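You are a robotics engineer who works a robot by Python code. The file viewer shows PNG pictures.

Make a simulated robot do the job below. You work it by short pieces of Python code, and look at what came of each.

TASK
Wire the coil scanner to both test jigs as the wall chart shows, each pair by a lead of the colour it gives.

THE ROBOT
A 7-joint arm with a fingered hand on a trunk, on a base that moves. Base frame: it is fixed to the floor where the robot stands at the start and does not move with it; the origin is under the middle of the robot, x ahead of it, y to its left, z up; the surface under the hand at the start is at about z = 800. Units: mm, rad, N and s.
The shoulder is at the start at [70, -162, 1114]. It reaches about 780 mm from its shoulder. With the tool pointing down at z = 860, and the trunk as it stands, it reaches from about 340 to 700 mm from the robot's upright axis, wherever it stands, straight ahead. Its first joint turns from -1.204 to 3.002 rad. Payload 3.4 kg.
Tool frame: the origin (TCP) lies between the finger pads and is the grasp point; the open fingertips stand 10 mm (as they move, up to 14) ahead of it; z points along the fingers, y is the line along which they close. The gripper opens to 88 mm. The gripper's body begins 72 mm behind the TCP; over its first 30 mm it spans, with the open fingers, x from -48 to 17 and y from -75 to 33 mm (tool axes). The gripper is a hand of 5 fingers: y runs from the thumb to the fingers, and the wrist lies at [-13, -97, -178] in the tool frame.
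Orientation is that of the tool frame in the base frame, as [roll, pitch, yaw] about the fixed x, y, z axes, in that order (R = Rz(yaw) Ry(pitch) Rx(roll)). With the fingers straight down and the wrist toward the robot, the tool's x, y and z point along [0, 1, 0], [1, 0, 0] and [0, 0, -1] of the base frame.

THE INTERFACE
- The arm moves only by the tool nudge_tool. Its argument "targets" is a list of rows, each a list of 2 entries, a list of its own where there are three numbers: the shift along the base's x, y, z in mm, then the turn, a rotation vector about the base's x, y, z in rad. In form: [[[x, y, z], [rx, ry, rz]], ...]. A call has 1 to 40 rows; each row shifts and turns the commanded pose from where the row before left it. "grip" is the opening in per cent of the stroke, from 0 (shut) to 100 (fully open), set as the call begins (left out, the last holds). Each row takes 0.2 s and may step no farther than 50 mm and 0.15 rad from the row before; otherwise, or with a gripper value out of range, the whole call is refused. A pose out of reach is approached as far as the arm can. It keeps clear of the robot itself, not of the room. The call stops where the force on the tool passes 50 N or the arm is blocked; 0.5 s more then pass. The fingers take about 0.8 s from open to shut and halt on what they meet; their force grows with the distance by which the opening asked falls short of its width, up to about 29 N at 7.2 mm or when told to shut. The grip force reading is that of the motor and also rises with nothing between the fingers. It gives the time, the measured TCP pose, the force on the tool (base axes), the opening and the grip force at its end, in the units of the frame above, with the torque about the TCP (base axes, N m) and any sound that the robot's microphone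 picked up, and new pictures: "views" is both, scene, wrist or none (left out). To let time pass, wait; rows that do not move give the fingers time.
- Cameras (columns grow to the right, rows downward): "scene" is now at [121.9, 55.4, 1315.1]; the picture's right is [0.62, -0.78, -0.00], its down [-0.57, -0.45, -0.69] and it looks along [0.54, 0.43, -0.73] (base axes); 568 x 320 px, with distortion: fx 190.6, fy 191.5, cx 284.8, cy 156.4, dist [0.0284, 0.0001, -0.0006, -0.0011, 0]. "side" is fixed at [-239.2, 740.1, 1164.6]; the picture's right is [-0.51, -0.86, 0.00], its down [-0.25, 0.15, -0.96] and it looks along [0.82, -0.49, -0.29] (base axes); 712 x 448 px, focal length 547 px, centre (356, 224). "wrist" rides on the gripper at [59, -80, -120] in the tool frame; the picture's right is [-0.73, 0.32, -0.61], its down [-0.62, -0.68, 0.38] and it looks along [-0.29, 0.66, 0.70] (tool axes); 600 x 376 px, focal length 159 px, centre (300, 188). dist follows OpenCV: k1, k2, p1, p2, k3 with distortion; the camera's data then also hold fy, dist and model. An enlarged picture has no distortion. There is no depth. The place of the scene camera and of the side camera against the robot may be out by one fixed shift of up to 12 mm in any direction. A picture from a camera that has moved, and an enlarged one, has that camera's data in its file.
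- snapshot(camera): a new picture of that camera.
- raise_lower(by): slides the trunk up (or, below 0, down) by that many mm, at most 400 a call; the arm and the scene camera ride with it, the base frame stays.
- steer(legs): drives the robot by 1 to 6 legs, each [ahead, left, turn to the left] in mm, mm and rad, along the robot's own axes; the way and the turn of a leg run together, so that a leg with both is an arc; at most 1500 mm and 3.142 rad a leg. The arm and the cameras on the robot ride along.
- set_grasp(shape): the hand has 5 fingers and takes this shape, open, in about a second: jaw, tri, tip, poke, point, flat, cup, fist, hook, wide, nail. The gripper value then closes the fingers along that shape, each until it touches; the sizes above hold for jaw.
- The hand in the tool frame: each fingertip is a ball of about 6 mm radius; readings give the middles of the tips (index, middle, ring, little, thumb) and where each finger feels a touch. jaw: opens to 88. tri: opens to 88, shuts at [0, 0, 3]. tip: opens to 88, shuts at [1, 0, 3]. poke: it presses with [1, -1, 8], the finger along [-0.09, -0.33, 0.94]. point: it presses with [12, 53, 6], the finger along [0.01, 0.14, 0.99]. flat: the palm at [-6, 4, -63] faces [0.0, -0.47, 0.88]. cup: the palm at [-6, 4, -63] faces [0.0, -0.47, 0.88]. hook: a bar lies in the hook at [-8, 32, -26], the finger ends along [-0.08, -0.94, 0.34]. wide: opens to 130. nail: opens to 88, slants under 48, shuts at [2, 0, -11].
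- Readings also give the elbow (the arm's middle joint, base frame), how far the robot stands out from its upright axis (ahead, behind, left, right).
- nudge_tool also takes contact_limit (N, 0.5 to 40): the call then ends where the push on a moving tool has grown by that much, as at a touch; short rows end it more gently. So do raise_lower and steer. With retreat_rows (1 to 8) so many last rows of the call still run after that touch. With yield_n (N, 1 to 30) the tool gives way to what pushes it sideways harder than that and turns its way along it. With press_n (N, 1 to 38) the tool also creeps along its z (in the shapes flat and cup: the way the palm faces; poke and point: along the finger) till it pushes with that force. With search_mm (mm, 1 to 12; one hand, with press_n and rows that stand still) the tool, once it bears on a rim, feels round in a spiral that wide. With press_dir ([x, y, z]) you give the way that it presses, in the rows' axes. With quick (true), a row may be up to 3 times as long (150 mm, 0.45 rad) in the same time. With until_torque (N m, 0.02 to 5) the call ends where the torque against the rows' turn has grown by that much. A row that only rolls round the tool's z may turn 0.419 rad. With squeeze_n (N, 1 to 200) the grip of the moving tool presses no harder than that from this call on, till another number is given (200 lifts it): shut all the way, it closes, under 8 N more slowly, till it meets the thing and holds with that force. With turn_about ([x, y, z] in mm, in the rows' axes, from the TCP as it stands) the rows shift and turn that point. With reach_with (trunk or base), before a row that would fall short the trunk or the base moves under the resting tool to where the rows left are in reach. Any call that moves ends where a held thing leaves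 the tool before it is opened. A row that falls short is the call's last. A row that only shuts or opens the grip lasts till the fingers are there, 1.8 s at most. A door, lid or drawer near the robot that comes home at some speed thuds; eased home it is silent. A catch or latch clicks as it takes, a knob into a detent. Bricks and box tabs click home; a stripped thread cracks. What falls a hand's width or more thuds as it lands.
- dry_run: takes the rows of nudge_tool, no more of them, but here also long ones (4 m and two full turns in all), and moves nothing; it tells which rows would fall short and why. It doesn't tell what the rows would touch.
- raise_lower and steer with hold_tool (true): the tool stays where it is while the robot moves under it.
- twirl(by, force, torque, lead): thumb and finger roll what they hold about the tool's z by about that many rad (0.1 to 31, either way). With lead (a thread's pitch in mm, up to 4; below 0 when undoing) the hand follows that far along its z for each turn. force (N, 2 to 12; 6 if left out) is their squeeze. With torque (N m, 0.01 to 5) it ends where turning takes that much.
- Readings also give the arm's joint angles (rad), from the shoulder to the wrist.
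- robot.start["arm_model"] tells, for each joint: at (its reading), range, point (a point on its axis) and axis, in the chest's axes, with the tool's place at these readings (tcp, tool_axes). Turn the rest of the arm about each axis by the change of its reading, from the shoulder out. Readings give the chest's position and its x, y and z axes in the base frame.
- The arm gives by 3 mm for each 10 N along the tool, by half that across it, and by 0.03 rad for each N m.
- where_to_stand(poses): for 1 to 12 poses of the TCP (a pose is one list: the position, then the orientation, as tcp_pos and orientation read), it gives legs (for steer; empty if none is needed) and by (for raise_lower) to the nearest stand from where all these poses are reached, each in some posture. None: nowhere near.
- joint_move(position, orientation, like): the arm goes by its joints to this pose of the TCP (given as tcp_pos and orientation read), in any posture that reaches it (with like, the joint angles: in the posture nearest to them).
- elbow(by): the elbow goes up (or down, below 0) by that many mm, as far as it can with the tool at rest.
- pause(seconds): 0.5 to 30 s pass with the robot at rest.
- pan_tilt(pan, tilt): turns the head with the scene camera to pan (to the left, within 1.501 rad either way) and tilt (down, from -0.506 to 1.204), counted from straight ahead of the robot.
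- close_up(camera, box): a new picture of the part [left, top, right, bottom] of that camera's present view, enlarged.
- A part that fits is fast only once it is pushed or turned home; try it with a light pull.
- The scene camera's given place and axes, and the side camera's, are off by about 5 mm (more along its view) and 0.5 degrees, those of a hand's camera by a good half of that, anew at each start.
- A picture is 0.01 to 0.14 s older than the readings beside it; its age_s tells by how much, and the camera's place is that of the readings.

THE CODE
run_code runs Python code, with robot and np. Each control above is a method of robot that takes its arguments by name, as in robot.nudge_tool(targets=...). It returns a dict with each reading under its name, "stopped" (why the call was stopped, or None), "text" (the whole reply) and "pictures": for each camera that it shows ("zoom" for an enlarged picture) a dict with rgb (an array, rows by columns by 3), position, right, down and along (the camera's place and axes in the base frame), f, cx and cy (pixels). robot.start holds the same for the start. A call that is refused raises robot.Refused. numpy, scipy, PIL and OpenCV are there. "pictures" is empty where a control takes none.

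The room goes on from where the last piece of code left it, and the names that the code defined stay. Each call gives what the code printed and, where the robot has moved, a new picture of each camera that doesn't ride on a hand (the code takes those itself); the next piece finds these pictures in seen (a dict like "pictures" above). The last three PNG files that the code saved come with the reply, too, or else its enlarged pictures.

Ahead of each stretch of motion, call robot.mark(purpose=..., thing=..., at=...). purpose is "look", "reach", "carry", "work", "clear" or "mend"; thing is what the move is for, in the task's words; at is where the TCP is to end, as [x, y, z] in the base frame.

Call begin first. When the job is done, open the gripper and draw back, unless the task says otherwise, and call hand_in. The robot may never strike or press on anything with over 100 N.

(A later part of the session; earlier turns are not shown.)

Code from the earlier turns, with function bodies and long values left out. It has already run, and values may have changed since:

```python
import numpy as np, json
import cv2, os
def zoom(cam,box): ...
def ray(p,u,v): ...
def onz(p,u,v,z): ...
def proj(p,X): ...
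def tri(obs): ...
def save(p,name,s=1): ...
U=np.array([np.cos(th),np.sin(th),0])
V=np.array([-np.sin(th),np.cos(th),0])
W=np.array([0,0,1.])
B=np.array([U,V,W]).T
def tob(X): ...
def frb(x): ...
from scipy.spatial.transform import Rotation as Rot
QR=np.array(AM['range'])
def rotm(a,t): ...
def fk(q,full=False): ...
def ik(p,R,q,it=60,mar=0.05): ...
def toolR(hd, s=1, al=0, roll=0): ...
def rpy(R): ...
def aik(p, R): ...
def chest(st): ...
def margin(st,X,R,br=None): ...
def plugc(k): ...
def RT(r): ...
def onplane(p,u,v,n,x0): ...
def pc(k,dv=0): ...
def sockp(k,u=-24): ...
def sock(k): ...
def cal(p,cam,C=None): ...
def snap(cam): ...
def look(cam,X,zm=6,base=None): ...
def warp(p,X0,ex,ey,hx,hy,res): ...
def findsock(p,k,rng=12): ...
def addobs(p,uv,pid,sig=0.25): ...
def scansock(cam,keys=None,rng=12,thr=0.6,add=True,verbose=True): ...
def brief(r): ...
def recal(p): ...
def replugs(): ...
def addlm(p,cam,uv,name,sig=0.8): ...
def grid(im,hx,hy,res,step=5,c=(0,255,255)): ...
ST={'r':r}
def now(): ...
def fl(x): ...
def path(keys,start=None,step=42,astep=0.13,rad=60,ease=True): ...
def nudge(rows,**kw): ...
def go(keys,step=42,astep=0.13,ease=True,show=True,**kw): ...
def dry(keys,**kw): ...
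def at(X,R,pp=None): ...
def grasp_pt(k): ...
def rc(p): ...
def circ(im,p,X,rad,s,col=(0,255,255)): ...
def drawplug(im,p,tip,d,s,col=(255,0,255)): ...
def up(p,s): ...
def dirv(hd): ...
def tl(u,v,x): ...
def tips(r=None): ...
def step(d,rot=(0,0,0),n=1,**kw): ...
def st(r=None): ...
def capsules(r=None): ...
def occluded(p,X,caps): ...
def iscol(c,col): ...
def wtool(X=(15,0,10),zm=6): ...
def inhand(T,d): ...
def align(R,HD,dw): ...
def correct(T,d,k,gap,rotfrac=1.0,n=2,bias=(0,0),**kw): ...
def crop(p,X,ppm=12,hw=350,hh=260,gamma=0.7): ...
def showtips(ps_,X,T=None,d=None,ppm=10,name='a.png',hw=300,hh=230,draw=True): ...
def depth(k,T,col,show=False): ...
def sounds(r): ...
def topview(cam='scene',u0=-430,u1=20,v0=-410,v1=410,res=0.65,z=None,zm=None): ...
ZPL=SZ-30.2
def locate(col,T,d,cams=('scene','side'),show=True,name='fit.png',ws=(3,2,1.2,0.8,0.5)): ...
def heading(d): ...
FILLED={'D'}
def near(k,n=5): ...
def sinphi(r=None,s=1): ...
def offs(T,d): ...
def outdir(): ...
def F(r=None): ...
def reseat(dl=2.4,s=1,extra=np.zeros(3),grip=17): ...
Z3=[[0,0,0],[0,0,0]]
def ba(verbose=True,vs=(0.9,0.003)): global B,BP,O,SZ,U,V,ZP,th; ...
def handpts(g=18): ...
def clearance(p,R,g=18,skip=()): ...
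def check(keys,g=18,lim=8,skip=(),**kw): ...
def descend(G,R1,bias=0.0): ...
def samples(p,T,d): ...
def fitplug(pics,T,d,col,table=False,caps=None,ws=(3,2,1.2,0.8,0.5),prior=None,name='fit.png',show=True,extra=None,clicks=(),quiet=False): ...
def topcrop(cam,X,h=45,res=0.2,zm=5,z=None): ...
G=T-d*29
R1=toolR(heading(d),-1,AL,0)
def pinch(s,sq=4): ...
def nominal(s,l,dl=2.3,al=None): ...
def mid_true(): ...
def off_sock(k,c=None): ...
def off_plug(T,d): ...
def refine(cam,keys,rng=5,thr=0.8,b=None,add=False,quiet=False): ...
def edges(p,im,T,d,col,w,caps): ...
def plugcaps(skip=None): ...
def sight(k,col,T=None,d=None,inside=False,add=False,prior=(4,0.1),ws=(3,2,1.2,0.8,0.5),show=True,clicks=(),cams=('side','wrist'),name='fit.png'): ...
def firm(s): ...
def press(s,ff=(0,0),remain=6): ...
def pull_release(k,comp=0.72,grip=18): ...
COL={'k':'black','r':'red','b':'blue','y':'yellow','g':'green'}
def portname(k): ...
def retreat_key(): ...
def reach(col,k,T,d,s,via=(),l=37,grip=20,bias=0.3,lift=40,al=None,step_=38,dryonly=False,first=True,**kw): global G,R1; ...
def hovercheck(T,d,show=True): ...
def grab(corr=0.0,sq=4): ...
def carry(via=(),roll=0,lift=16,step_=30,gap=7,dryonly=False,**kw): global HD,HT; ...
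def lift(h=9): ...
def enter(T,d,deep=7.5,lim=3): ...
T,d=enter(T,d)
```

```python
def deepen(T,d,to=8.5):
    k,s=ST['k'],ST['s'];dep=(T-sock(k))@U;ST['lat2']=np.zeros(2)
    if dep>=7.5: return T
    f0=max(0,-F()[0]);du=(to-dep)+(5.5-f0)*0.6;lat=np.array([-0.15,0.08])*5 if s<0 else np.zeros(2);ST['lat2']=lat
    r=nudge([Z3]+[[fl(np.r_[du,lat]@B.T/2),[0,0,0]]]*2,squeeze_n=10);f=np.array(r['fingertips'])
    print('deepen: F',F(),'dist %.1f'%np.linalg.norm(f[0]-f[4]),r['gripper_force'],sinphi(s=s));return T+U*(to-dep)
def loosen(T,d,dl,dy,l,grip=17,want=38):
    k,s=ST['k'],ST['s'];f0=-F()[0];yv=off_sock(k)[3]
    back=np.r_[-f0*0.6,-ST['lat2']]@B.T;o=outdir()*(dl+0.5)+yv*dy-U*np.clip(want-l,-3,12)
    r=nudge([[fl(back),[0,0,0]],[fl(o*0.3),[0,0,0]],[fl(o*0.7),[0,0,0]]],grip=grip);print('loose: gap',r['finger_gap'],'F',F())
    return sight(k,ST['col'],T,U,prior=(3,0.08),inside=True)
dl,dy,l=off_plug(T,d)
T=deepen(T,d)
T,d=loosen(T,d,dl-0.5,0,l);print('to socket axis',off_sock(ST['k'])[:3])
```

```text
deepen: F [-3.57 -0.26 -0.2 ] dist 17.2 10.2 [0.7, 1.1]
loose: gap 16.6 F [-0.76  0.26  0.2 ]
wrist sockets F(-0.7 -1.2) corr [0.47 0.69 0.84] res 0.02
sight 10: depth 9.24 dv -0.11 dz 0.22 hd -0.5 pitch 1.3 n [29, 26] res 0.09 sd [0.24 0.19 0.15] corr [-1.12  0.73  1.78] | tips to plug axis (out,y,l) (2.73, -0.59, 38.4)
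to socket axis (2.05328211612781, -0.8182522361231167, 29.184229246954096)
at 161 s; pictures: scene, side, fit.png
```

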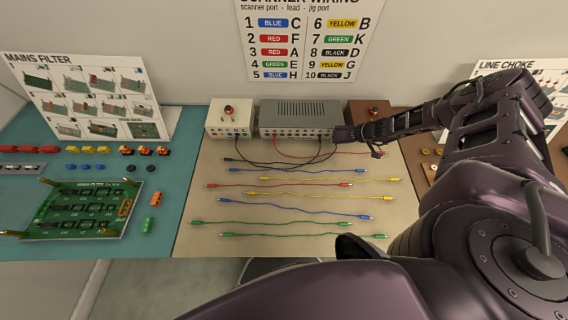

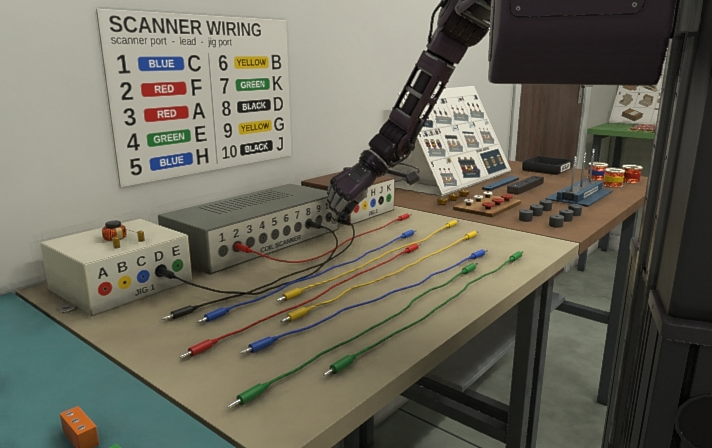

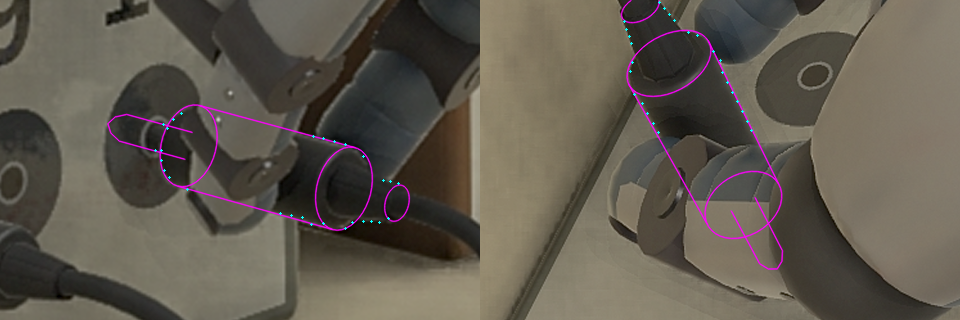

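```python
def centre(T,d,bias=-0.2):
    dl,dy,l=off_plug(T,d);dl2,dy2,_,yv=off_sock(ST['k']);o=outdir()*(0.6*dl+0.4*dl2+bias)+yv*(dy+dy2)/2
    if np.linalg.norm(o)>0.7: nudge([[fl(o),[0,0,0]]])
    print('centred by %.1f out, %.1f y'%(o@outdir(),o@yv))
def press(s,ff=(0,0),remain=7):
    tot=np.zeros(3);seq=[(remain+3.5,9,3),(4,4,1),(2.5,2,1),(2.5,1,1),(2,1,1),(2,1,1)]
    for i,(du,df,n) in enumerate(seq):
        f=F() if i else np.zeros(3)
        lat=np.array(ff)*df+np.clip(f[1:]*0.45,-2,2)*(np.abs(f[1:])>1.2);dd=np.r_[du,lat];tot+=dd
        r=step(dd,n=n);snapd=bool(sounds(r));fi=np.array(r['fingertips']);dist=np.linalg.norm(fi[0]-fi[4])
        print(' push',F(),sounds(r),'u %.1f'%tob(sum(tips())/2)[0],sinphi(s=s),'dist %.1f'%dist)
        if snapd or F()[0]<-23 or dist<14.5: break
    ST['lat']=tot[1:];return snapd
centre(T,d,0.0)
ok=False
if firm(-1): ok=press(-1,ff=(-0.17,0.05))
if ok: pull_release('10');T,d=sight('10','k',sock('10')+U*16,U,inside=True,prior=(1.5,0.05))
```

```text
centred by 2.4 out, -0.6 y
firm [-0.3, -0.1] [-0.3, 0.1] [-0.8, -0.2] F [ 1.33 -0.13  0.  ] [ 1.01 -0.76  0.  ] dist 17.3 gap 7.9 26.9
 push [-8.09  1.06  0.  ] ['heard: snap'] u -22.9 [-0.9, -2.1] dist 16.7
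pull [ 2.55 -1.19  0.2 ] [] tips [ -22.6  -135.77  833.9 ]
open 17.2 [ 0.7   0.19 -0.4 ]
wrist sockets F(-0.1 -0.5) 5(-0.9 -0.2) corr [-0.25  0.02  0.55] res 0.01
sight 10: depth 15.05 dv -0.27 dz -0.04 hd -0.7 pitch -0.3 n [24, 23] res 0.15 sd [0.21 0.24 0.22] corr [-0.5   0.06  0.65] | tips to plug axis (out,y,l) (-2.85, 0.72, 38.0)
at 168 s; pictures: scene, side, fit.png
```

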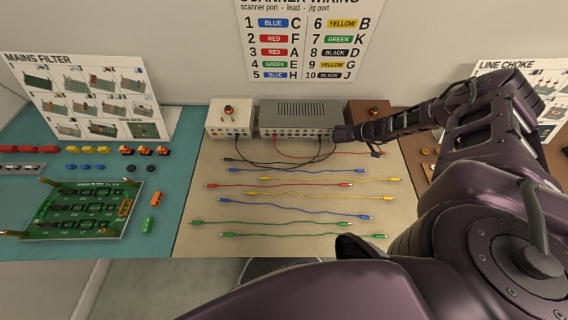

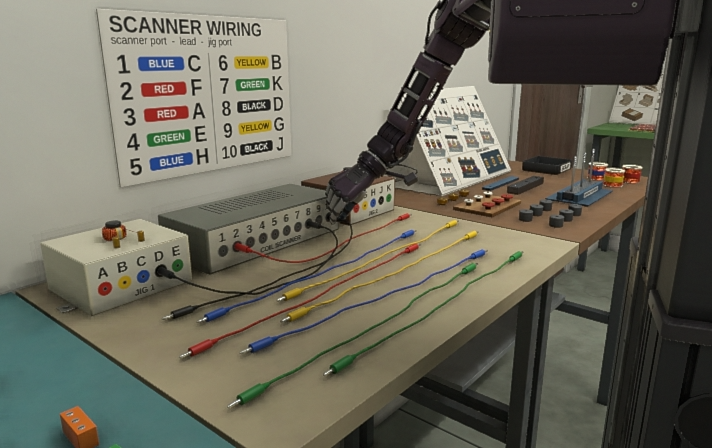

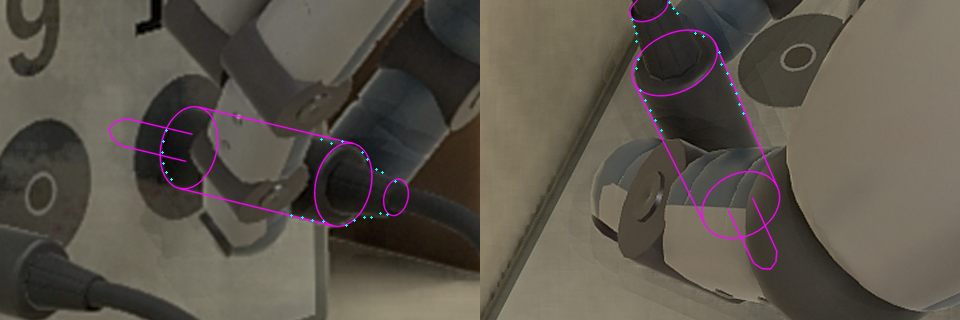

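```python
def seat(k,col,show=True):
    ps=look('side',sock(k)-U*20,6);caps=capsules()+plugcaps(k);im=cv2.GaussianBlur(ps['rgb'].astype(np.float32),(0,0),0.8);T=sock(k)+U*15.5;d=U.copy()
    ex=lambda T_,d_:np.tile((T_-d_*((T_-sock(k))@U)-sock(k))@np.c_[V,W]/0.15,4)
    T,d=fitplug([ps],T,U,col,caps=caps,show=False,extra=ex,quiet=True,prior=(3,0.02),ws=(1.5,1.0,0.7,0.5));return (T-sock(k))@U,ST['n'],crop(ps,sock(k)-U*14,10,190,130,0.65)['rgb']
out=[]
for k,c in (('D','k'),('2','r'),('8','k'),('10','k')):
    a,n,im=seat(k,c);print(k,round(a,2),n);out.append(im)
save(np.hstack(out),'a.png')
T,d=locate('r',frb([-63,-349,ZPL]),dirv(-88),cams=('side','scene'),ws=(5,4,3,2,1.2,0.8,0.5))
save(topview('side',u0=-230,res=0.7,zm=3),'c.png')
```

```text
D 16.83 [40]
2 16.69 [40]
8 16.71 [38]
10 14.88 [23]
fit tip [ -62.73 -349.82  806.55] hd -89.1 pitch 0.0 n [62, 41] med res 0.07 sd [0.1  0.13 0.  ]
at 168 s; pictures: a.png, fit.png, c.png
```

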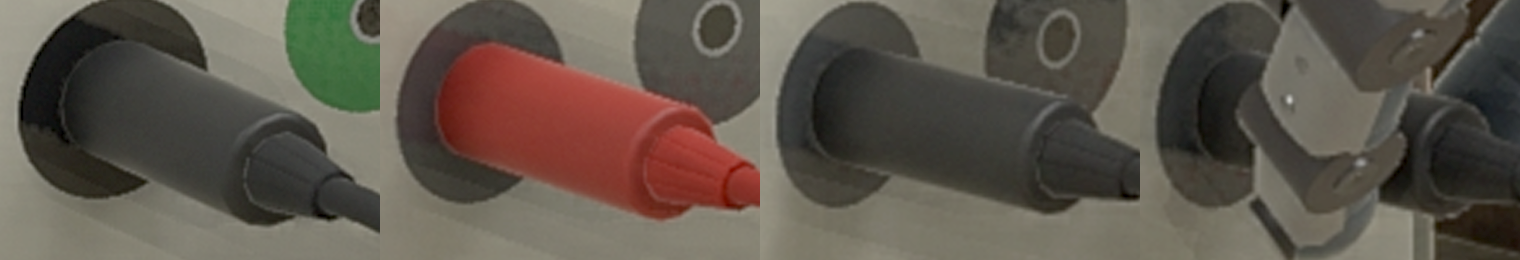

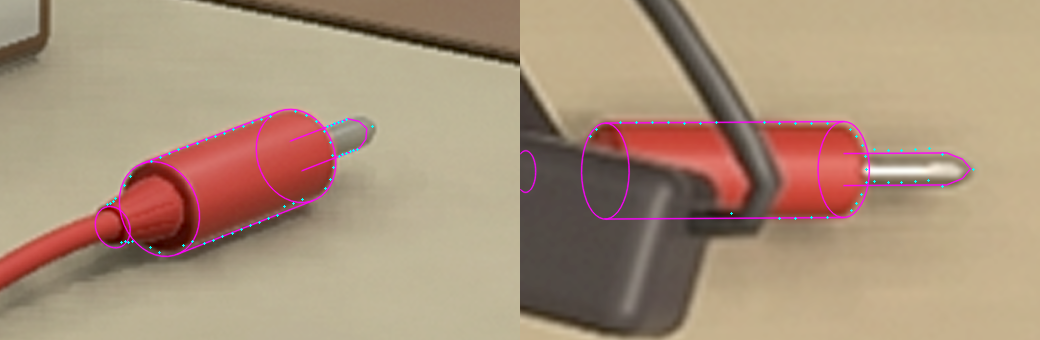

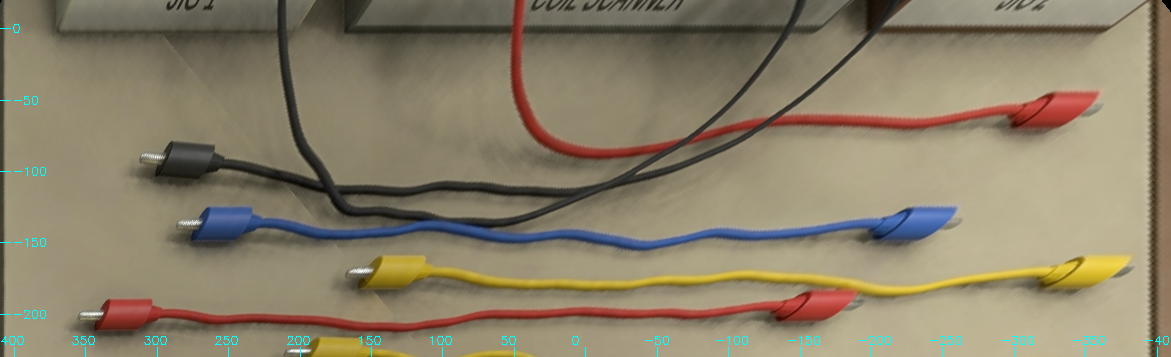

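```python
Tn,dn=T,d
robot.mark(purpose='work',thing=ST['thing'],at=fl(np.array(now()['tcp_pos'])+U*2))
nudge([[fl(-outdir()*2.2+V*0.6),[0,0,0]]])
if firm(-1):
    r=step([9.5,-1.6,0.4],n=3);print(F(),sounds(r),tob(sum(tips())/2));ST['lat']=np.array([-1.6,0.4])
    a,n,im=seat('10','k');print(a,n);save(im,'a.png')
```

```text
firm [0.2, 0.1] [-0.3, 1.5] [-1.0, 1.8] F [ 0.7   0.19 -0.1 ] [-0.26 -1.39  0.6 ] dist 17.7 gap 6.2 27.4
[-11.22   0.54   2.1 ] [] [ -21.29 -135.85  836.66]
15.825274485989237 [19]
at 172 s; pictures: scene, side, a.png
```

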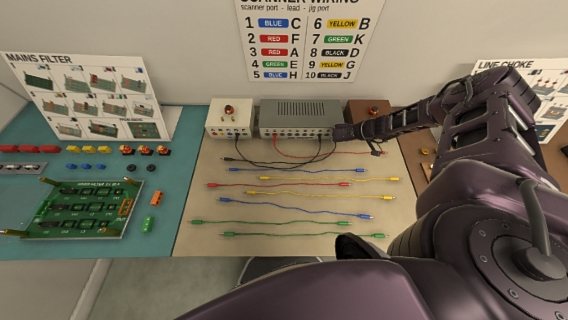

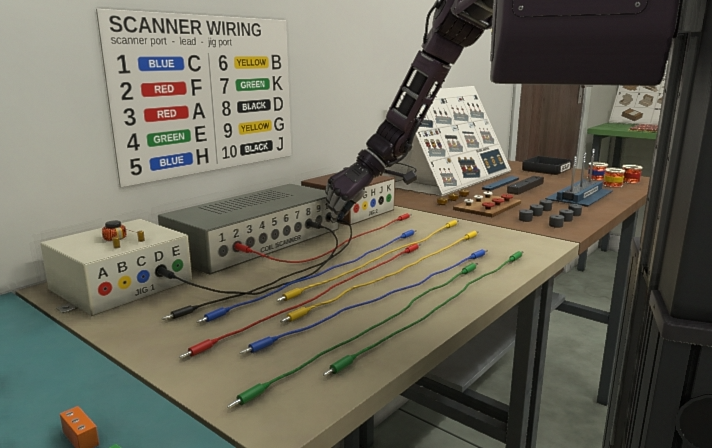

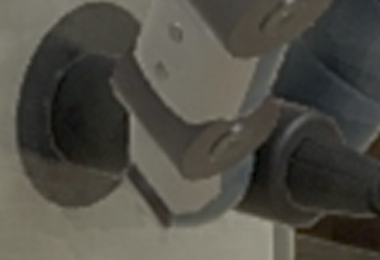

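```python
def release(k,comp=0.72,grip=18):
    robot.mark(purpose='clear',thing=ST['thing'],at=fl(now()['tcp_pos']))
    f0=-F()[0];lat=-ST.get('lat',np.zeros(2));r=step([-f0*comp,*lat],n=2);r=nudge([Z3]*2,grip=grip);print('open',r['finger_gap'],F());FILLED.add(k)
release('10')
T,d=Tn,dn
r=reach('r','F',T,d,-1,via=[([-72,-225,875],-45,-1)],lift=40)
c=hovercheck(T,d)
print([round(seat(k,c_)[0],1) for k,c_ in (('10','k'),('8','k'))])
```

```text
open 17.6 [-0.47  0.16  0.6 ]
clear: {'plug10': (3.9, 'thumb', 0.02)} | every row is in reach
go 14 rows; err [ 1.29  0.38 -1.39] [-0.03  0.32 -0.13] F [ 0.13  0.06 -1.1 ] gap 19.2 0.1 q [ 1.02  1.24 -2.06  1.53  0.11 -0.89  1.58] cz 1281.0 stop None
hover: wrist-vs-fixed lateral -0.1 along -0.0, hd diff -0.8 n [28]; tips lateral off 1.9, height 11.9
[np.float64(15.8), np.float64(16.8)]
at 178 s; pictures: scene, side, h.png
```

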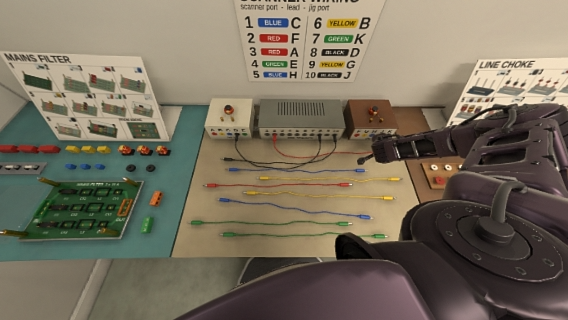

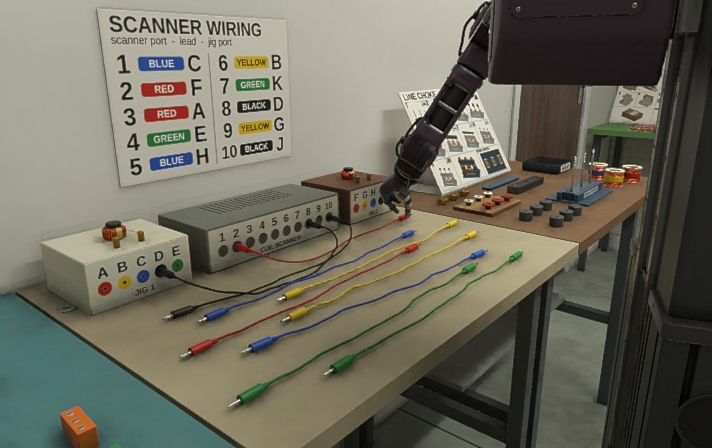

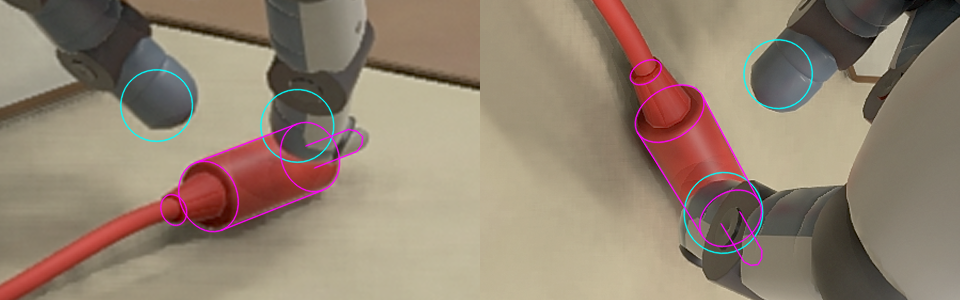

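```python
def grab(corr=0.0,sq=4):
    c=sum(tips())/2;lat=R1[:,1]*((G-c)@R1[:,1]*0.7+ST['bias']*0.7+corr);lat[2]=0;h=c[2]-G[2]
    rows=[[fl(lat/2-W*(h-6)/2),[0,0,0]]]*2+[[fl(-W*1.5),[0,0,0]]]*7
    r=nudge(rows,contact_limit=2.0);zt=np.mean([x[2] for x in tips()])-G[2]
    print('touch down: height %.1f'%zt,'F',F(),r.get('touch'),'stop' if r['stopped'] else 'NO STOP')
    if zt>3.8 or not r['stopped']: return False
    r=nudge([[fl(W*0.45),[0,0,0]]],grip=0,squeeze_n=sq);f=np.array(r['fingertips']);dist=np.linalg.norm(f[0]-f[4])
    print('pinch dist %.1f'%dist,'gap',r['finger_gap'],'gf',r['gripper_force'],'below',sinphi(s=ST['s']),'F',F(),f[0],f[4])
    return dist>18.6
if grab(c): T,d=carry(via=[([-68,-270,838],-45,0)])
save(np.hstack([seat(k,c_)[2] for k,c_ in (('10','k'),('8','k'))]),'a.png')
```

```text
touch down: height 2.7 F [-0.22 -0.35  0.6 ] [[3.1, 16.7, 10.9], None, None, None, None] stop
pinch dist 20.9 gap 7.1 gf 3.2 below [2.7, -0.1] F [ 0.63 -0.    1.3 ] [0.9 8.5 4.3] [  0.3 -12.3   2.6]
clear: {} | every row is in reach
go 14 rows; err [-0.47 -1.12 -1.97] [0.47 0.26 0.  ] F [-0.26 -1.07 -0.1 ] gap 4.4 2.4 q [ 1.2   1.24 -2.35  1.21 -2.51 -0.61  3.03] cz 1283.6 stop None
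held: gap 4.4 [0.1, -0.6]
wrist sockets G(0.7 -1.7) H(0.5 -1.6) J(0.3 -1.6) corr [ 0.98 -0.35  1.18] res 0.02
sight F: depth -6.92 dv -2.81 dz -2.26 hd -2.8 pitch 1.0 n [39, 22] res 0.08 sd [0.22 0.37 0.18] corr [ 0.87 -0.38  1.06] | tips to plug axis (out,y,l) (3.43, 0.08, 36.4)
at 184 s; pictures: scene, side, fit.png, a.png
```

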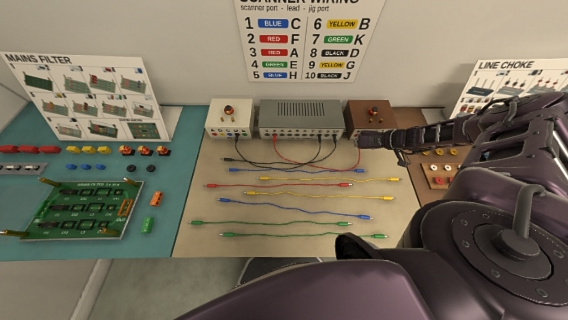

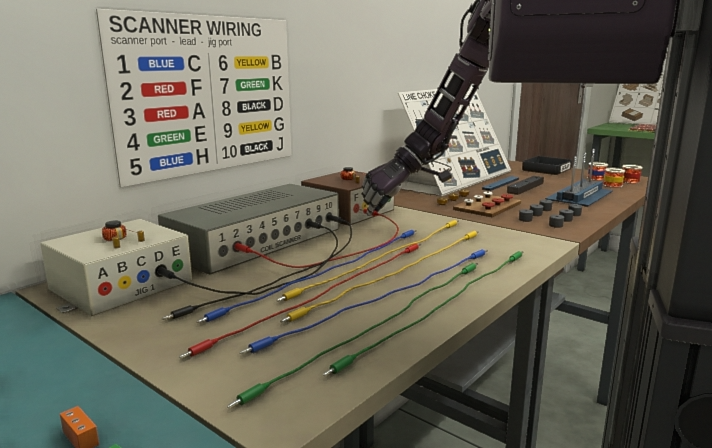

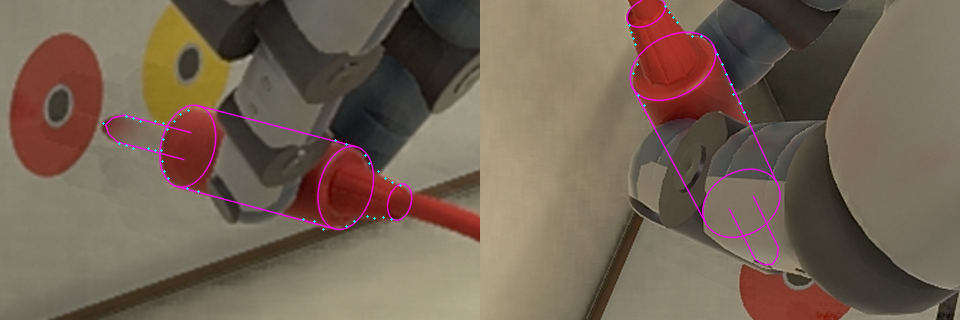

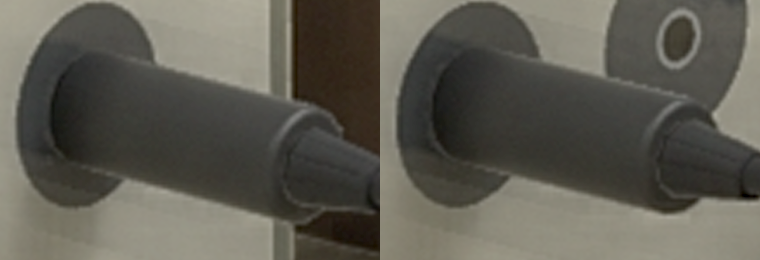

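```python
print(robot.dry_run(targets=[[fl(U*4+V*1.2+W*2),[0,0,0.05]],[fl(U*25),[0,0,0]]])['text'].split('\n')[0])
def stage(T,d):
    T,d=enter(T,d)
    if (T-sock(ST['k']))@U<3.5: print('NOT IN');return T,d,False
    dl,dy,l=off_plug(T,d);T=deepen(T,d)
    T,d=loosen(T,d,np.clip(dl,1.5,3.5),0,l);print('to socket axis',np.array(off_sock(ST['k'])[:3]));return T,d,True
T,d,ok=stage(T,d)
```

```text
would fall short: row 2 (row 2: joint 3, 7 at its end (1 is at the shoulder); short by 10.0 mm and 0.017 rad; another posture of the arm reaches the last pose; with reach_with the robot looks for a place from which the rows are in reach)
enter: depth by arm 3.2 F [-0.41  0.03 -0.5 ] gap 4.4 2.8 [0.6, 0.3] 
wrist sockets G(0.5 -0.2) H(0.3 -0.1) J(0.4 -0.1) corr [ 0.13 -0.36  0.08] res 0.09
sight F: depth 2.61 dv -0.24 dz 0.03 hd -2.7 pitch 1.3 n [41, 21] res 0.11 sd [0.25 0.43 0.2 ] corr [-0.01 -0.39  0.02] | tips to plug axis (out,y,l) (1.8, -1.06, 36.8)
NOT IN
at 186 s; pictures: scene, side, fit.png
```

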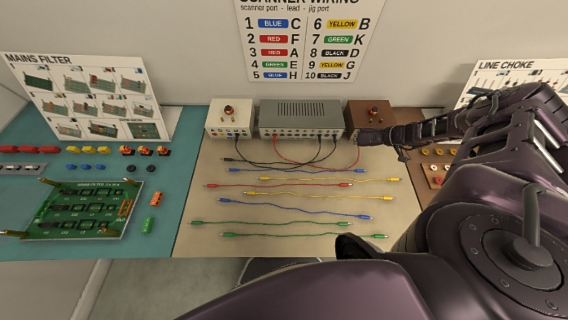

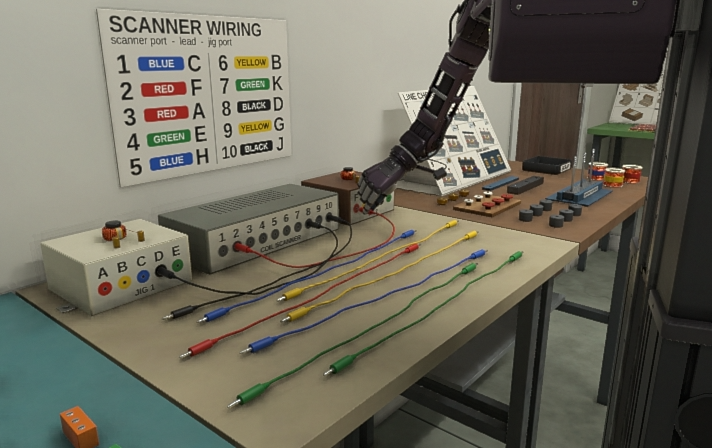

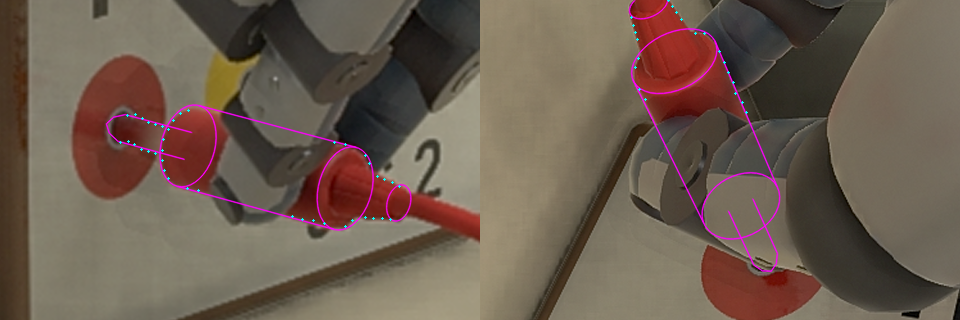

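```python
print(now()['joint angles'],now()['trunk travel left (down, up)'])
Rt,pt=RT(now());c0=np.array(now()['chest position']);Rch=np.array(now()['chest axes']).T
def sols(p,R,dz=0):
    Q,E=aik(Rch.T@(p-c0-W*dz),Rch.T@R);m=np.minimum(Q-QR[:,0],QR[:,1]-Q).min(1) if len(Q) else np.zeros(0);return Q,m,E
for dz in (0,-60,-120):
  for ro in (-25,-15,0,15,25):
    Qr=rotm(U,np.radians(ro));Q,m,E=sols(T+Qr@(pt-T)+U*22,Qr@Rt,dz);k_=(Q[:,5]<0)&(Q[:,4]<0)&(Q[:,6]>0)
    i=np.where(k_,m,-9).argmax();print(dz,ro,round(m[i],2),Q[i])
for ro in (-25,-15,15,25):
    Qr=rotm(U,np.radians(ro));keys=[(T+Qr@(pt-T),Qr@Rt),(T+Qr@(pt-T)+U*26,Qr@Rt)];print(ro,dry(keys,step=10,astep=0.1,ease=False).split('\n')[0][:200])
```

```text
[1.292, 1.173, -2.515, 1.141, -2.445, -0.695, 3.019] [-767.0, 173.0]
0 -25 0.25 [ 1.35  0.23  2.32  1.35 -0.96 -1.12  2.74]
0 -15 0.15 [ 1.32  0.34  2.36  1.25 -1.02 -1.26  2.81]
0 0 0.02 [ 1.26  0.55  2.53  1.01 -1.17 -1.4   2.92]
0 15 -0.18 [ 1.01  0.7   2.74  0.57 -1.18 -1.55 -3.11]
Traceback (most recent call last):
  File "code92", line 9, in <module>
    i=np.where(k_,m,-9).argmax();print(dz,ro,round(m[i],2),Q[i])
ValueError: attempt to get argmax of an empty sequence
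at 186 s; pictures: none, as the robot has not moved
```

```python
for dz in (0,-60,-120):
  for ro in (-25,-15,0,15):
    Qr=rotm(U,np.radians(ro));Q,m,E=sols(T+Qr@(pt-T)+U*22,Qr@Rt,dz)
    if not len(Q): continue
    k_=(Q[:,5]<0)&(Q[:,4]<0)&(Q[:,6]>0)&(Q[:,2]<0);i=np.where(k_,m,-9).argmax();j=m.argmax();print(dz,ro,round(m[i],2),Q[i],'| best',round(m[j],2),Q[j])
for ro in (-30,-20,-10,10):
    Qr=rotm(U,np.radians(ro));keys=[(T+Qr@(pt-T),Qr@Rt),(T+Qr@(pt-T)+U*26,Qr@Rt)];print(ro,dry(keys,step=10,astep=0.1,ease=False).split('\n')[0][:200])
```

```text
0 -25 -0.16 [ 1.55  1.05 -2.73  1.35 -2.38 -0.13  2.9 ] | best 1.03 [ 0.81  1.25 -1.54  1.35  1.65 -0.36 -1.57]
0 -15 -0.06 [ 1.46  1.11 -2.62  1.25 -2.53 -0.35  3.05] | best 1.0 [ 0.65  1.25 -1.35  1.25 -0.86  0.41  0.97]
0 0 -0.07 [ 1.27  1.09 -2.55  1.01 -2.41 -0.77  3.08] | best 0.74 [ 0.77  1.21 -1.62  1.01 -0.01  0.67  0.32]
0 15 -0.18 [ 1.01  0.7   2.74  0.57 -1.18 -1.55 -3.11] | best 0.29 [ 0.57  1.04 -1.31  0.57  0.02  1.12  0.32]
-60 -25 -0.05 [-1.21  2.21 -0.05  1.53 -1.88 -0.23  2.56] | best 0.95 [ 1.    1.38 -1.61  1.53  1.56 -0.47 -1.44]
-60 -15 -0.09 [-1.24  2.13 -0.01  1.44 -2.17 -0.42  2.85] | best 0.95 [ 0.71  1.39 -1.3   1.44 -1.09  0.47  1.24]
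-60 0 -0.24 [-1.4   2.15 -0.05  1.24 -2.06 -0.86  2.92] | best 0.8 [ 0.96  1.37 -1.7   1.24 -0.17  0.61  0.51]
-60 15 -0.32 [ 1.44  1.08 -2.88  0.97 -2.16 -1.16  3.11] | best 0.46 [ 0.6   1.27 -1.3   0.97 -0.    0.96  0.41]
-120 -25 0.21 [-0.94  2.28 -0.26  1.66 -2.01 -0.25  2.75] | best 0.76 [ 0.9   1.48 -1.33  1.66 -1.62  0.65  1.75]
-120 -15 0.16 [-0.99  2.31 -0.35  1.57 -1.96 -0.56  2.8 ] | best 0.85 [ 0.93  1.5  -1.41  1.57 -1.18  0.56  1.4 ]
-120 0 0.05 [-1.09  2.21 -0.32  1.4  -2.05 -0.88  2.95] | best 0.78 [ 0.98  1.5  -1.54  1.4  -0.47  0.63  0.81]
-120 15 -0.13 [-1.28  2.07 -0.12  1.18 -2.14 -1.15  3.1 ] | best 0.52 [ 0.9   1.44 -1.57  1.18  0.01  0.89  0.49]
-30 would fall short: row 6 (row 6: joint 3, 7 at its end (1 is at the shoulder); short by 7.0 mm and 0.052 rad; another posture of the arm reaches the last pose; with reach_with the robot looks for a pla
-20 would fall short: row 4 (row 4: joint 3, 7 at its end (1 is at the shoulder); short by 8.0 mm and 0.07 rad; another posture of the arm reaches the last pose; with reach_with the robot looks for a plac
-10 would fall short: row 4 (row 4: joint 3, 7 at its end (1 is at the shoulder); short by 9.0 mm and 0.017 rad; another posture of the arm reaches the last pose; with reach_with the robot looks for a pla
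10 would fall short: row 4 (row 4: joint 3, 7 at its end (1 is at the shoulder); short by 10.0 mm and 0.017 rad; another posture of the arm reaches the last pose; with reach_with the robot looks for a pl
at 186 s; pictures: scene, side
```

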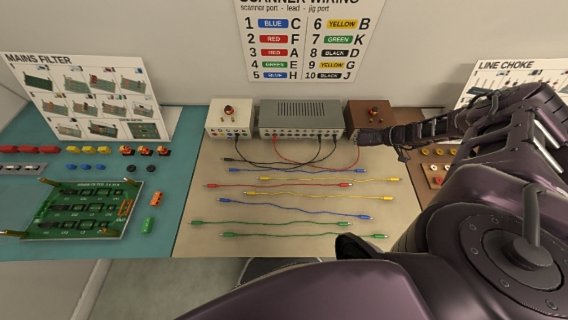

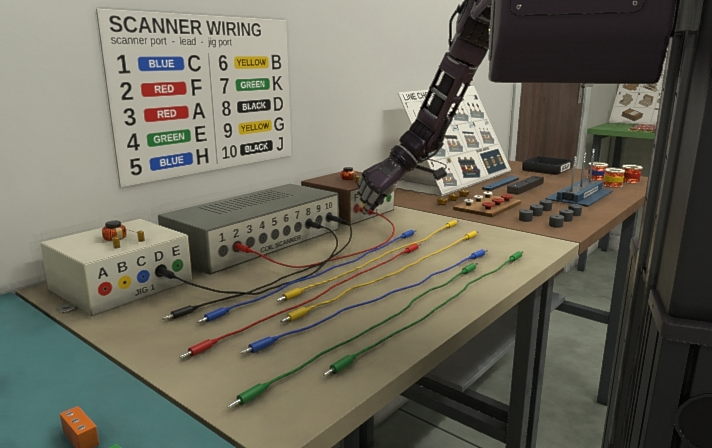

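```python
print(now()['elbow'])
for ro in (-32,0):
    Qr=rotm(U,np.radians(ro));Q,m,E=sols(T+Qr@(pt-T)-U*12,Qr@Rt)
    k_=(Q[:,5]<0)&(Q[:,2]<0.3)&(Q[:,2]>-2.7)&(Q[:,1]<1.57)&(Q[:,1]>0)&(Q[:,0]>-1.1)
    for q,mm,e in list(zip(Q[k_],m[k_],E[k_]))[::2]: print(ro,q,round(mm,2),tob(c0+Rch@e))
Qr=rotm(U,np.radians(-32));keys=[(pt-U*9,Rt),(T+Qr@(pt-T)-U*13,Qr@Rt)];check(keys,g=10,lim=12,step=10,astep=0.13)
```

```text
[553.0, -8.8, 1223.3]
-32 [ 1.56  1.14 -2.66  1.56  0.41 -0.16 -0.03] -0.09 [-232.75 -285.48 1256.26]
-32 [ 1.38  1.23 -2.36  1.56  0.83 -0.24 -0.58] 0.21 [-252.85 -302.81 1240.17]
-32 [ 1.07  1.29 -1.92  1.56  0.99 -0.34 -0.86] 0.64 [-273.47 -315.78 1220.93]
-32 [ 0.65  1.3  -1.39  1.56  1.04 -0.46 -1.03] 0.96 [-293.98 -323.98 1199.12]
-32 [ 0.29  1.26 -0.91  1.56  1.04 -0.57 -1.17] 0.84 [-313.75 -327.17 1175.4 ]
-32 [ 0.07  1.17 -0.57  1.56  1.02 -0.68 -1.28] 0.73 [-332.18 -325.25 1150.5 ]
-32 [-0.04  1.07 -0.34  1.56  0.98 -0.79 -1.39] 0.62 [-348.72 -318.29 1125.17]
-32 [-0.09  0.96 -0.16  1.56  0.93 -0.9  -1.49] 0.51 [-362.86 -306.49 1100.18]
-32 [-0.11  0.85 -0.01  1.56  0.88 -1.   -1.59] 0.41 [-374.16 -290.2  1076.29]
-32 [-0.1   0.74  0.11  1.56  0.81 -1.1  -1.69] 0.31 [-382.3  -269.94 1054.23]
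-32 [-0.07  0.62  0.23  1.56  0.74 -1.2  -1.79] 0.22 [-387.01 -246.3  1034.66]
0 [ 1.35  1.17 -2.63  1.19 -2.33 -0.7   2.92] -0.07 [-246.69 -294.59 1229.  ]
0 [ 1.2   1.24 -2.34  1.19 -2.58 -0.64  3.05] -0.05 [-264.05 -308.03 1220.34]
0 [ 0.94  1.29 -1.95  1.19 -2.85 -0.59 -3.06] -0.06 [-281.74 -318.56 1208.8 ]
0 [ 0.61  1.3  -1.48  1.19  3.13 -0.58 -2.87] -0.27 [-299.22 -325.87 1194.71]
0 [ 0.3   1.28 -1.03  1.19  2.84 -0.59 -2.68] 0.02 [-315.94 -329.73 1178.51]
0 [ 0.09  1.22 -0.68  1.19  2.56 -0.64 -2.52] 0.3 [-331.41 -330.02 1160.68]
0 [-0.04  1.14 -0.42  1.19  2.32 -0.71 -2.39] 0.54 [-345.15 -326.73 1141.77]
0 [-0.1   1.05 -0.21  1.19  2.12 -0.79 -2.3 ] 0.62 [-356.75 -319.97 1122.36]
0 [-0.12  0.96 -0.04  1.19  1.93 -0.89 -2.23] 0.53 [-365.86 -309.94 1103.03]
0 [-0.11  0.87  0.1   1.19  1.77 -0.99 -2.2 ] 0.43 [-372.19 -296.94 1084.37]
0 [-0.09  0.78  0.23  1.19  1.63 -1.09 -2.18] 0.32 [-375.56 -281.37 1066.95]
clear: {} | every row is in reach
at 186 s; pictures: scene, side
```

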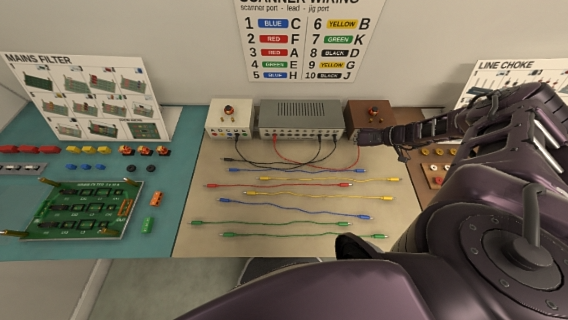

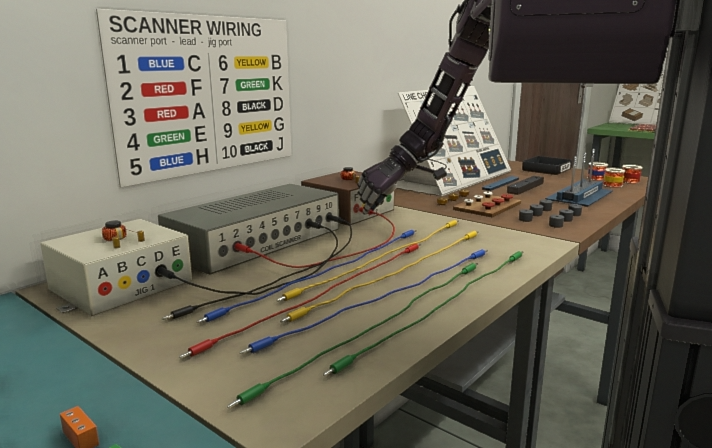

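```python
Rt,pt=RT(now())
Qr=rotm(U,np.radians(-32)); keys=[(pt-U*9,Rt),(T+Qr@(pt-T)-U*13,Qr@Rt)]
check(keys,g=10,lim=6,step=10,astep=0.13)
robot.mark(purpose='mend',thing='red lead, plug for F',at=fl(keys[-1][0]))
r=go(keys,step=10,astep=0.13)
print(r['elbow'],sinphi(s=-1))
```

```text
clear: {} | every row is in reach
go 7 rows; err [ 0.   -0.96  2.66] [ 0.38  0.17 -0.11] F [0.1  1.23 0.5 ] gap 4.4 2.6 q [ 1.49  1.2  -2.5   1.56 -2.4   0.2   2.71] cz 1283.3 stop None
[556.6, -12.4, 1250.9] [0.6, -0.3]
at 188 s; pictures: scene, side
```

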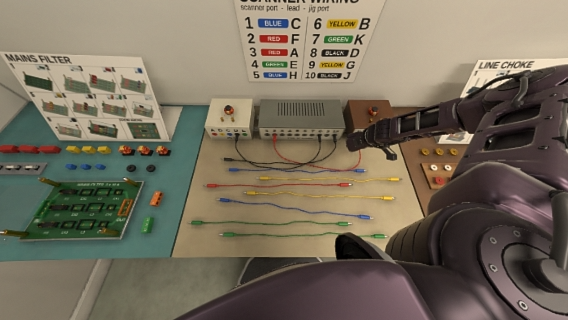

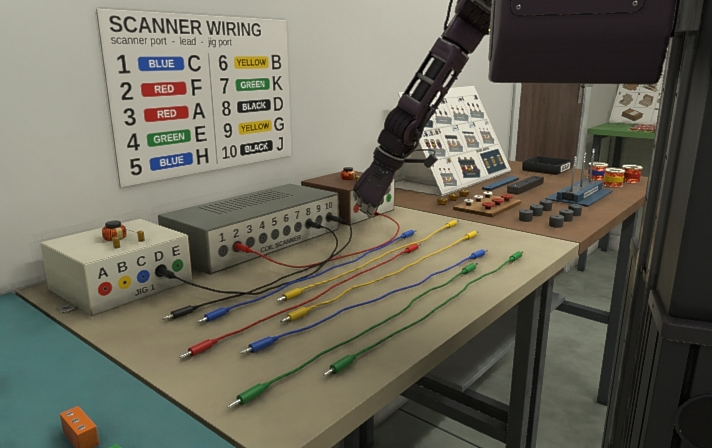

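```python
r=now();Rch=np.array([r['chest x axis'],r['chest y axis'],r['chest z axis']]).T if 'chest x axis' in r else Rch
print([k for k in r.keys()])
c0=np.array(r['chest position']);Rc_,pc_=RT(r)
Q,m,E=sols(pc_,Rc_)
q=np.array(r['joint angles']);i0=np.argmin(np.linalg.norm(Q-q,axis=1));print(i0,len(Q),Q[i0])
n=len(Q)//4
for b in range(4):
    for i in range(b*n,(b+1)*n,max(1,n//36)):
        if m[i]>-0.05: print(b,i-b*n,Q[i],round(m[i],2),(c0+Rch@E[i]).round())
print(QR)
```

```text
['stopped', 'text', 'time', 'tcp_pos', 'orientation', 'wrist_force', 'ft_torque', 'finger_gap', 'gripper_force', 'shape', 'fingertips', 'touch', 'joint angles', 'elbow', "joints allow a turn about the tool's z of", 'trunk travel left (down, up)', 'robot x, y, heading', 'stands out', 'chest position', 'chest axes', 'head pan, tilt', 'pictures']
86 288 [ 1.51  1.2  -2.54  1.56 -2.44  0.19  2.76]
0 14 [ 1.51  1.2  -2.54  1.56  0.7  -0.19 -0.38] 0.02 [ 559.  -11. 1251.]
0 16 [ 1.27  1.28 -2.18  1.56  0.96 -0.29 -0.76] 0.39 [ 544.  -32. 1233.]
0 18 [ 0.87  1.32 -1.66  1.56  1.04 -0.4  -0.97] 0.9 [ 528.  -49. 1213.]
0 20 [ 0.44  1.3  -1.12  1.56  1.06 -0.51 -1.12] 0.9 [ 511.  -61. 1190.]
0 22 [ 0.15  1.23 -0.7   1.56  1.05 -0.63 -1.24] 0.79 [ 493.  -68. 1165.]
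0 24 [-0.01  1.13 -0.43  1.56  1.02 -0.74 -1.34] 0.67 [ 475.  -69. 1139.]
0 26 [-0.08  1.02 -0.23  1.56  0.97 -0.85 -1.44] 0.56 [ 458.  -65. 1114.]
0 28 [-0.11  0.91 -0.07  1.56  0.92 -0.96 -1.54] 0.45 [ 441.  -56. 1089.]
0 30 [-0.11  0.8   0.06  1.56  0.86 -1.06 -1.64] 0.35 [ 426.  -41. 1066.]
0 32 [-0.09  0.68  0.18  1.56  0.79 -1.16 -1.74] 0.25 [ 413.  -23. 1045.]
0 34 [-0.06  0.57  0.3   1.56  0.71 -1.25 -1.84] 0.16 [ 402.    0. 1027.]
0 36 [-0.01  0.47  0.41  1.56  0.63 -1.33 -1.95] 0.08 [ 394.   27. 1012.]
0 38 [ 0.04  0.37  0.52  1.56  0.53 -1.4  -2.06] 0.01 [ 389.   55. 1001.]
0 58 [ 1.01 -0.07  1.83  1.56 -0.55 -1.4   2.96] 0.02 [ 488.  286. 1111.]
0 60 [ 1.11 -0.03  1.97  1.56 -0.64 -1.32  2.85] 0.09 [ 506.  287. 1136.]
0 62 [ 1.22  0.02  2.1   1.56 -0.72 -1.24  2.74] 0.17 [ 524.  283. 1162.]
0 64 [ 1.31  0.08  2.23  1.56 -0.8  -1.15  2.64] 0.26 [ 540.  274. 1186.]
0 66 [ 1.39  0.16  2.35  1.56 -0.87 -1.05  2.54] 0.21 [ 555.  260. 1210.]
0 68 [ 1.47  0.24  2.47  1.56 -0.93 -0.95  2.44] 0.09 [ 568.  241. 1231.]
0 70 [ 1.54  0.33  2.59  1.56 -0.98 -0.84  2.35] -0.02 [ 579.  218. 1249.]
1 14 [ 1.51  1.2  -2.54  1.56 -2.44  0.19  2.76] 0.02 [ 559.  -11. 1251.]
1 16 [ 1.27  1.28 -2.18  1.56 -2.18  0.29  2.38] 0.39 [ 544.  -32. 1233.]
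1 18 [ 0.87  1.32 -1.66  1.56 -2.1   0.4   2.17] 0.77 [ 528.  -49. 1213.]
1 20 [ 0.44  1.3  -1.12  1.56 -2.08  0.51  2.02] 0.78 [ 511.  -61. 1190.]
1 22 [ 0.15  1.23 -0.7   1.56 -2.09  0.63  1.9 ] 0.77 [ 493.  -68. 1165.]
1 24 [-0.01  1.13 -0.43  1.56 -2.12  0.74  1.8 ] 0.67 [ 475.  -69. 1139.]
1 26 [-0.08  1.02 -0.23  1.56 -2.17  0.85  1.7 ] 0.56 [ 458.  -65. 1114.]
1 28 [-0.11  0.91 -0.07  1.56 -2.22  0.96  1.6 ] 0.45 [ 441.  -56. 1089.]
1 30 [-0.11  0.8   0.06  1.56 -2.28  1.06  1.5 ] 0.35 [ 426.  -41. 1066.]
1 32 [-0.09  0.68  0.18  1.56 -2.35  1.16  1.4 ] 0.25 [ 413.  -23. 1045.]
1 34 [-0.06  0.57  0.3   1.56 -2.43  1.25  1.3 ] 0.16 [ 402.    0. 1027.]
1 36 [-0.01  0.47  0.41  1.56 -2.52  1.33  1.19] 0.08 [ 394.   27. 1012.]
1 38 [ 0.04  0.37  0.52  1.56 -2.61  1.4   1.08] 0.01 [ 389.   55. 1001.]
1 56 [ 0.9  -0.09  1.69  1.56  2.69  1.46 -0.06] -0.05 [ 470.  279. 1086.]
1 58 [ 1.01 -0.07  1.83  1.56  2.6   1.4  -0.18] 0.02 [ 488.  286. 1111.]
1 60 [ 1.11 -0.03  1.97  1.56  2.5   1.32 -0.29] 0.09 [ 506.  287. 1136.]
1 62 [ 1.22  0.02  2.1   1.56  2.42  1.24 -0.4 ] 0.17 [ 524.  283. 1162.]
1 64 [ 1.31  0.08  2.23  1.56  2.34  1.15 -0.5 ] 0.26 [ 540.  274. 1186.]
1 66 [ 1.39  0.16  2.35  1.56  2.28  1.05 -0.6 ] 0.21 [ 555.  260. 1210.]
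1 68 [ 1.47  0.24  2.47  1.56  2.21  0.95 -0.7 ] 0.09 [ 568.  241. 1231.]
1 70 [ 1.54  0.33  2.59  1.56  2.16  0.84 -0.8 ] -0.02 [ 579.  218. 1249.]
[[-1.15  2.97]
 [-0.4   2.57]
 [-2.57  2.57]
 [ 0.03  2.51]
 [-2.86  2.86]
 [-1.41  1.41]
 [-3.    3.  ]]
at 188 s; pictures: none, as the robot has not moved
```

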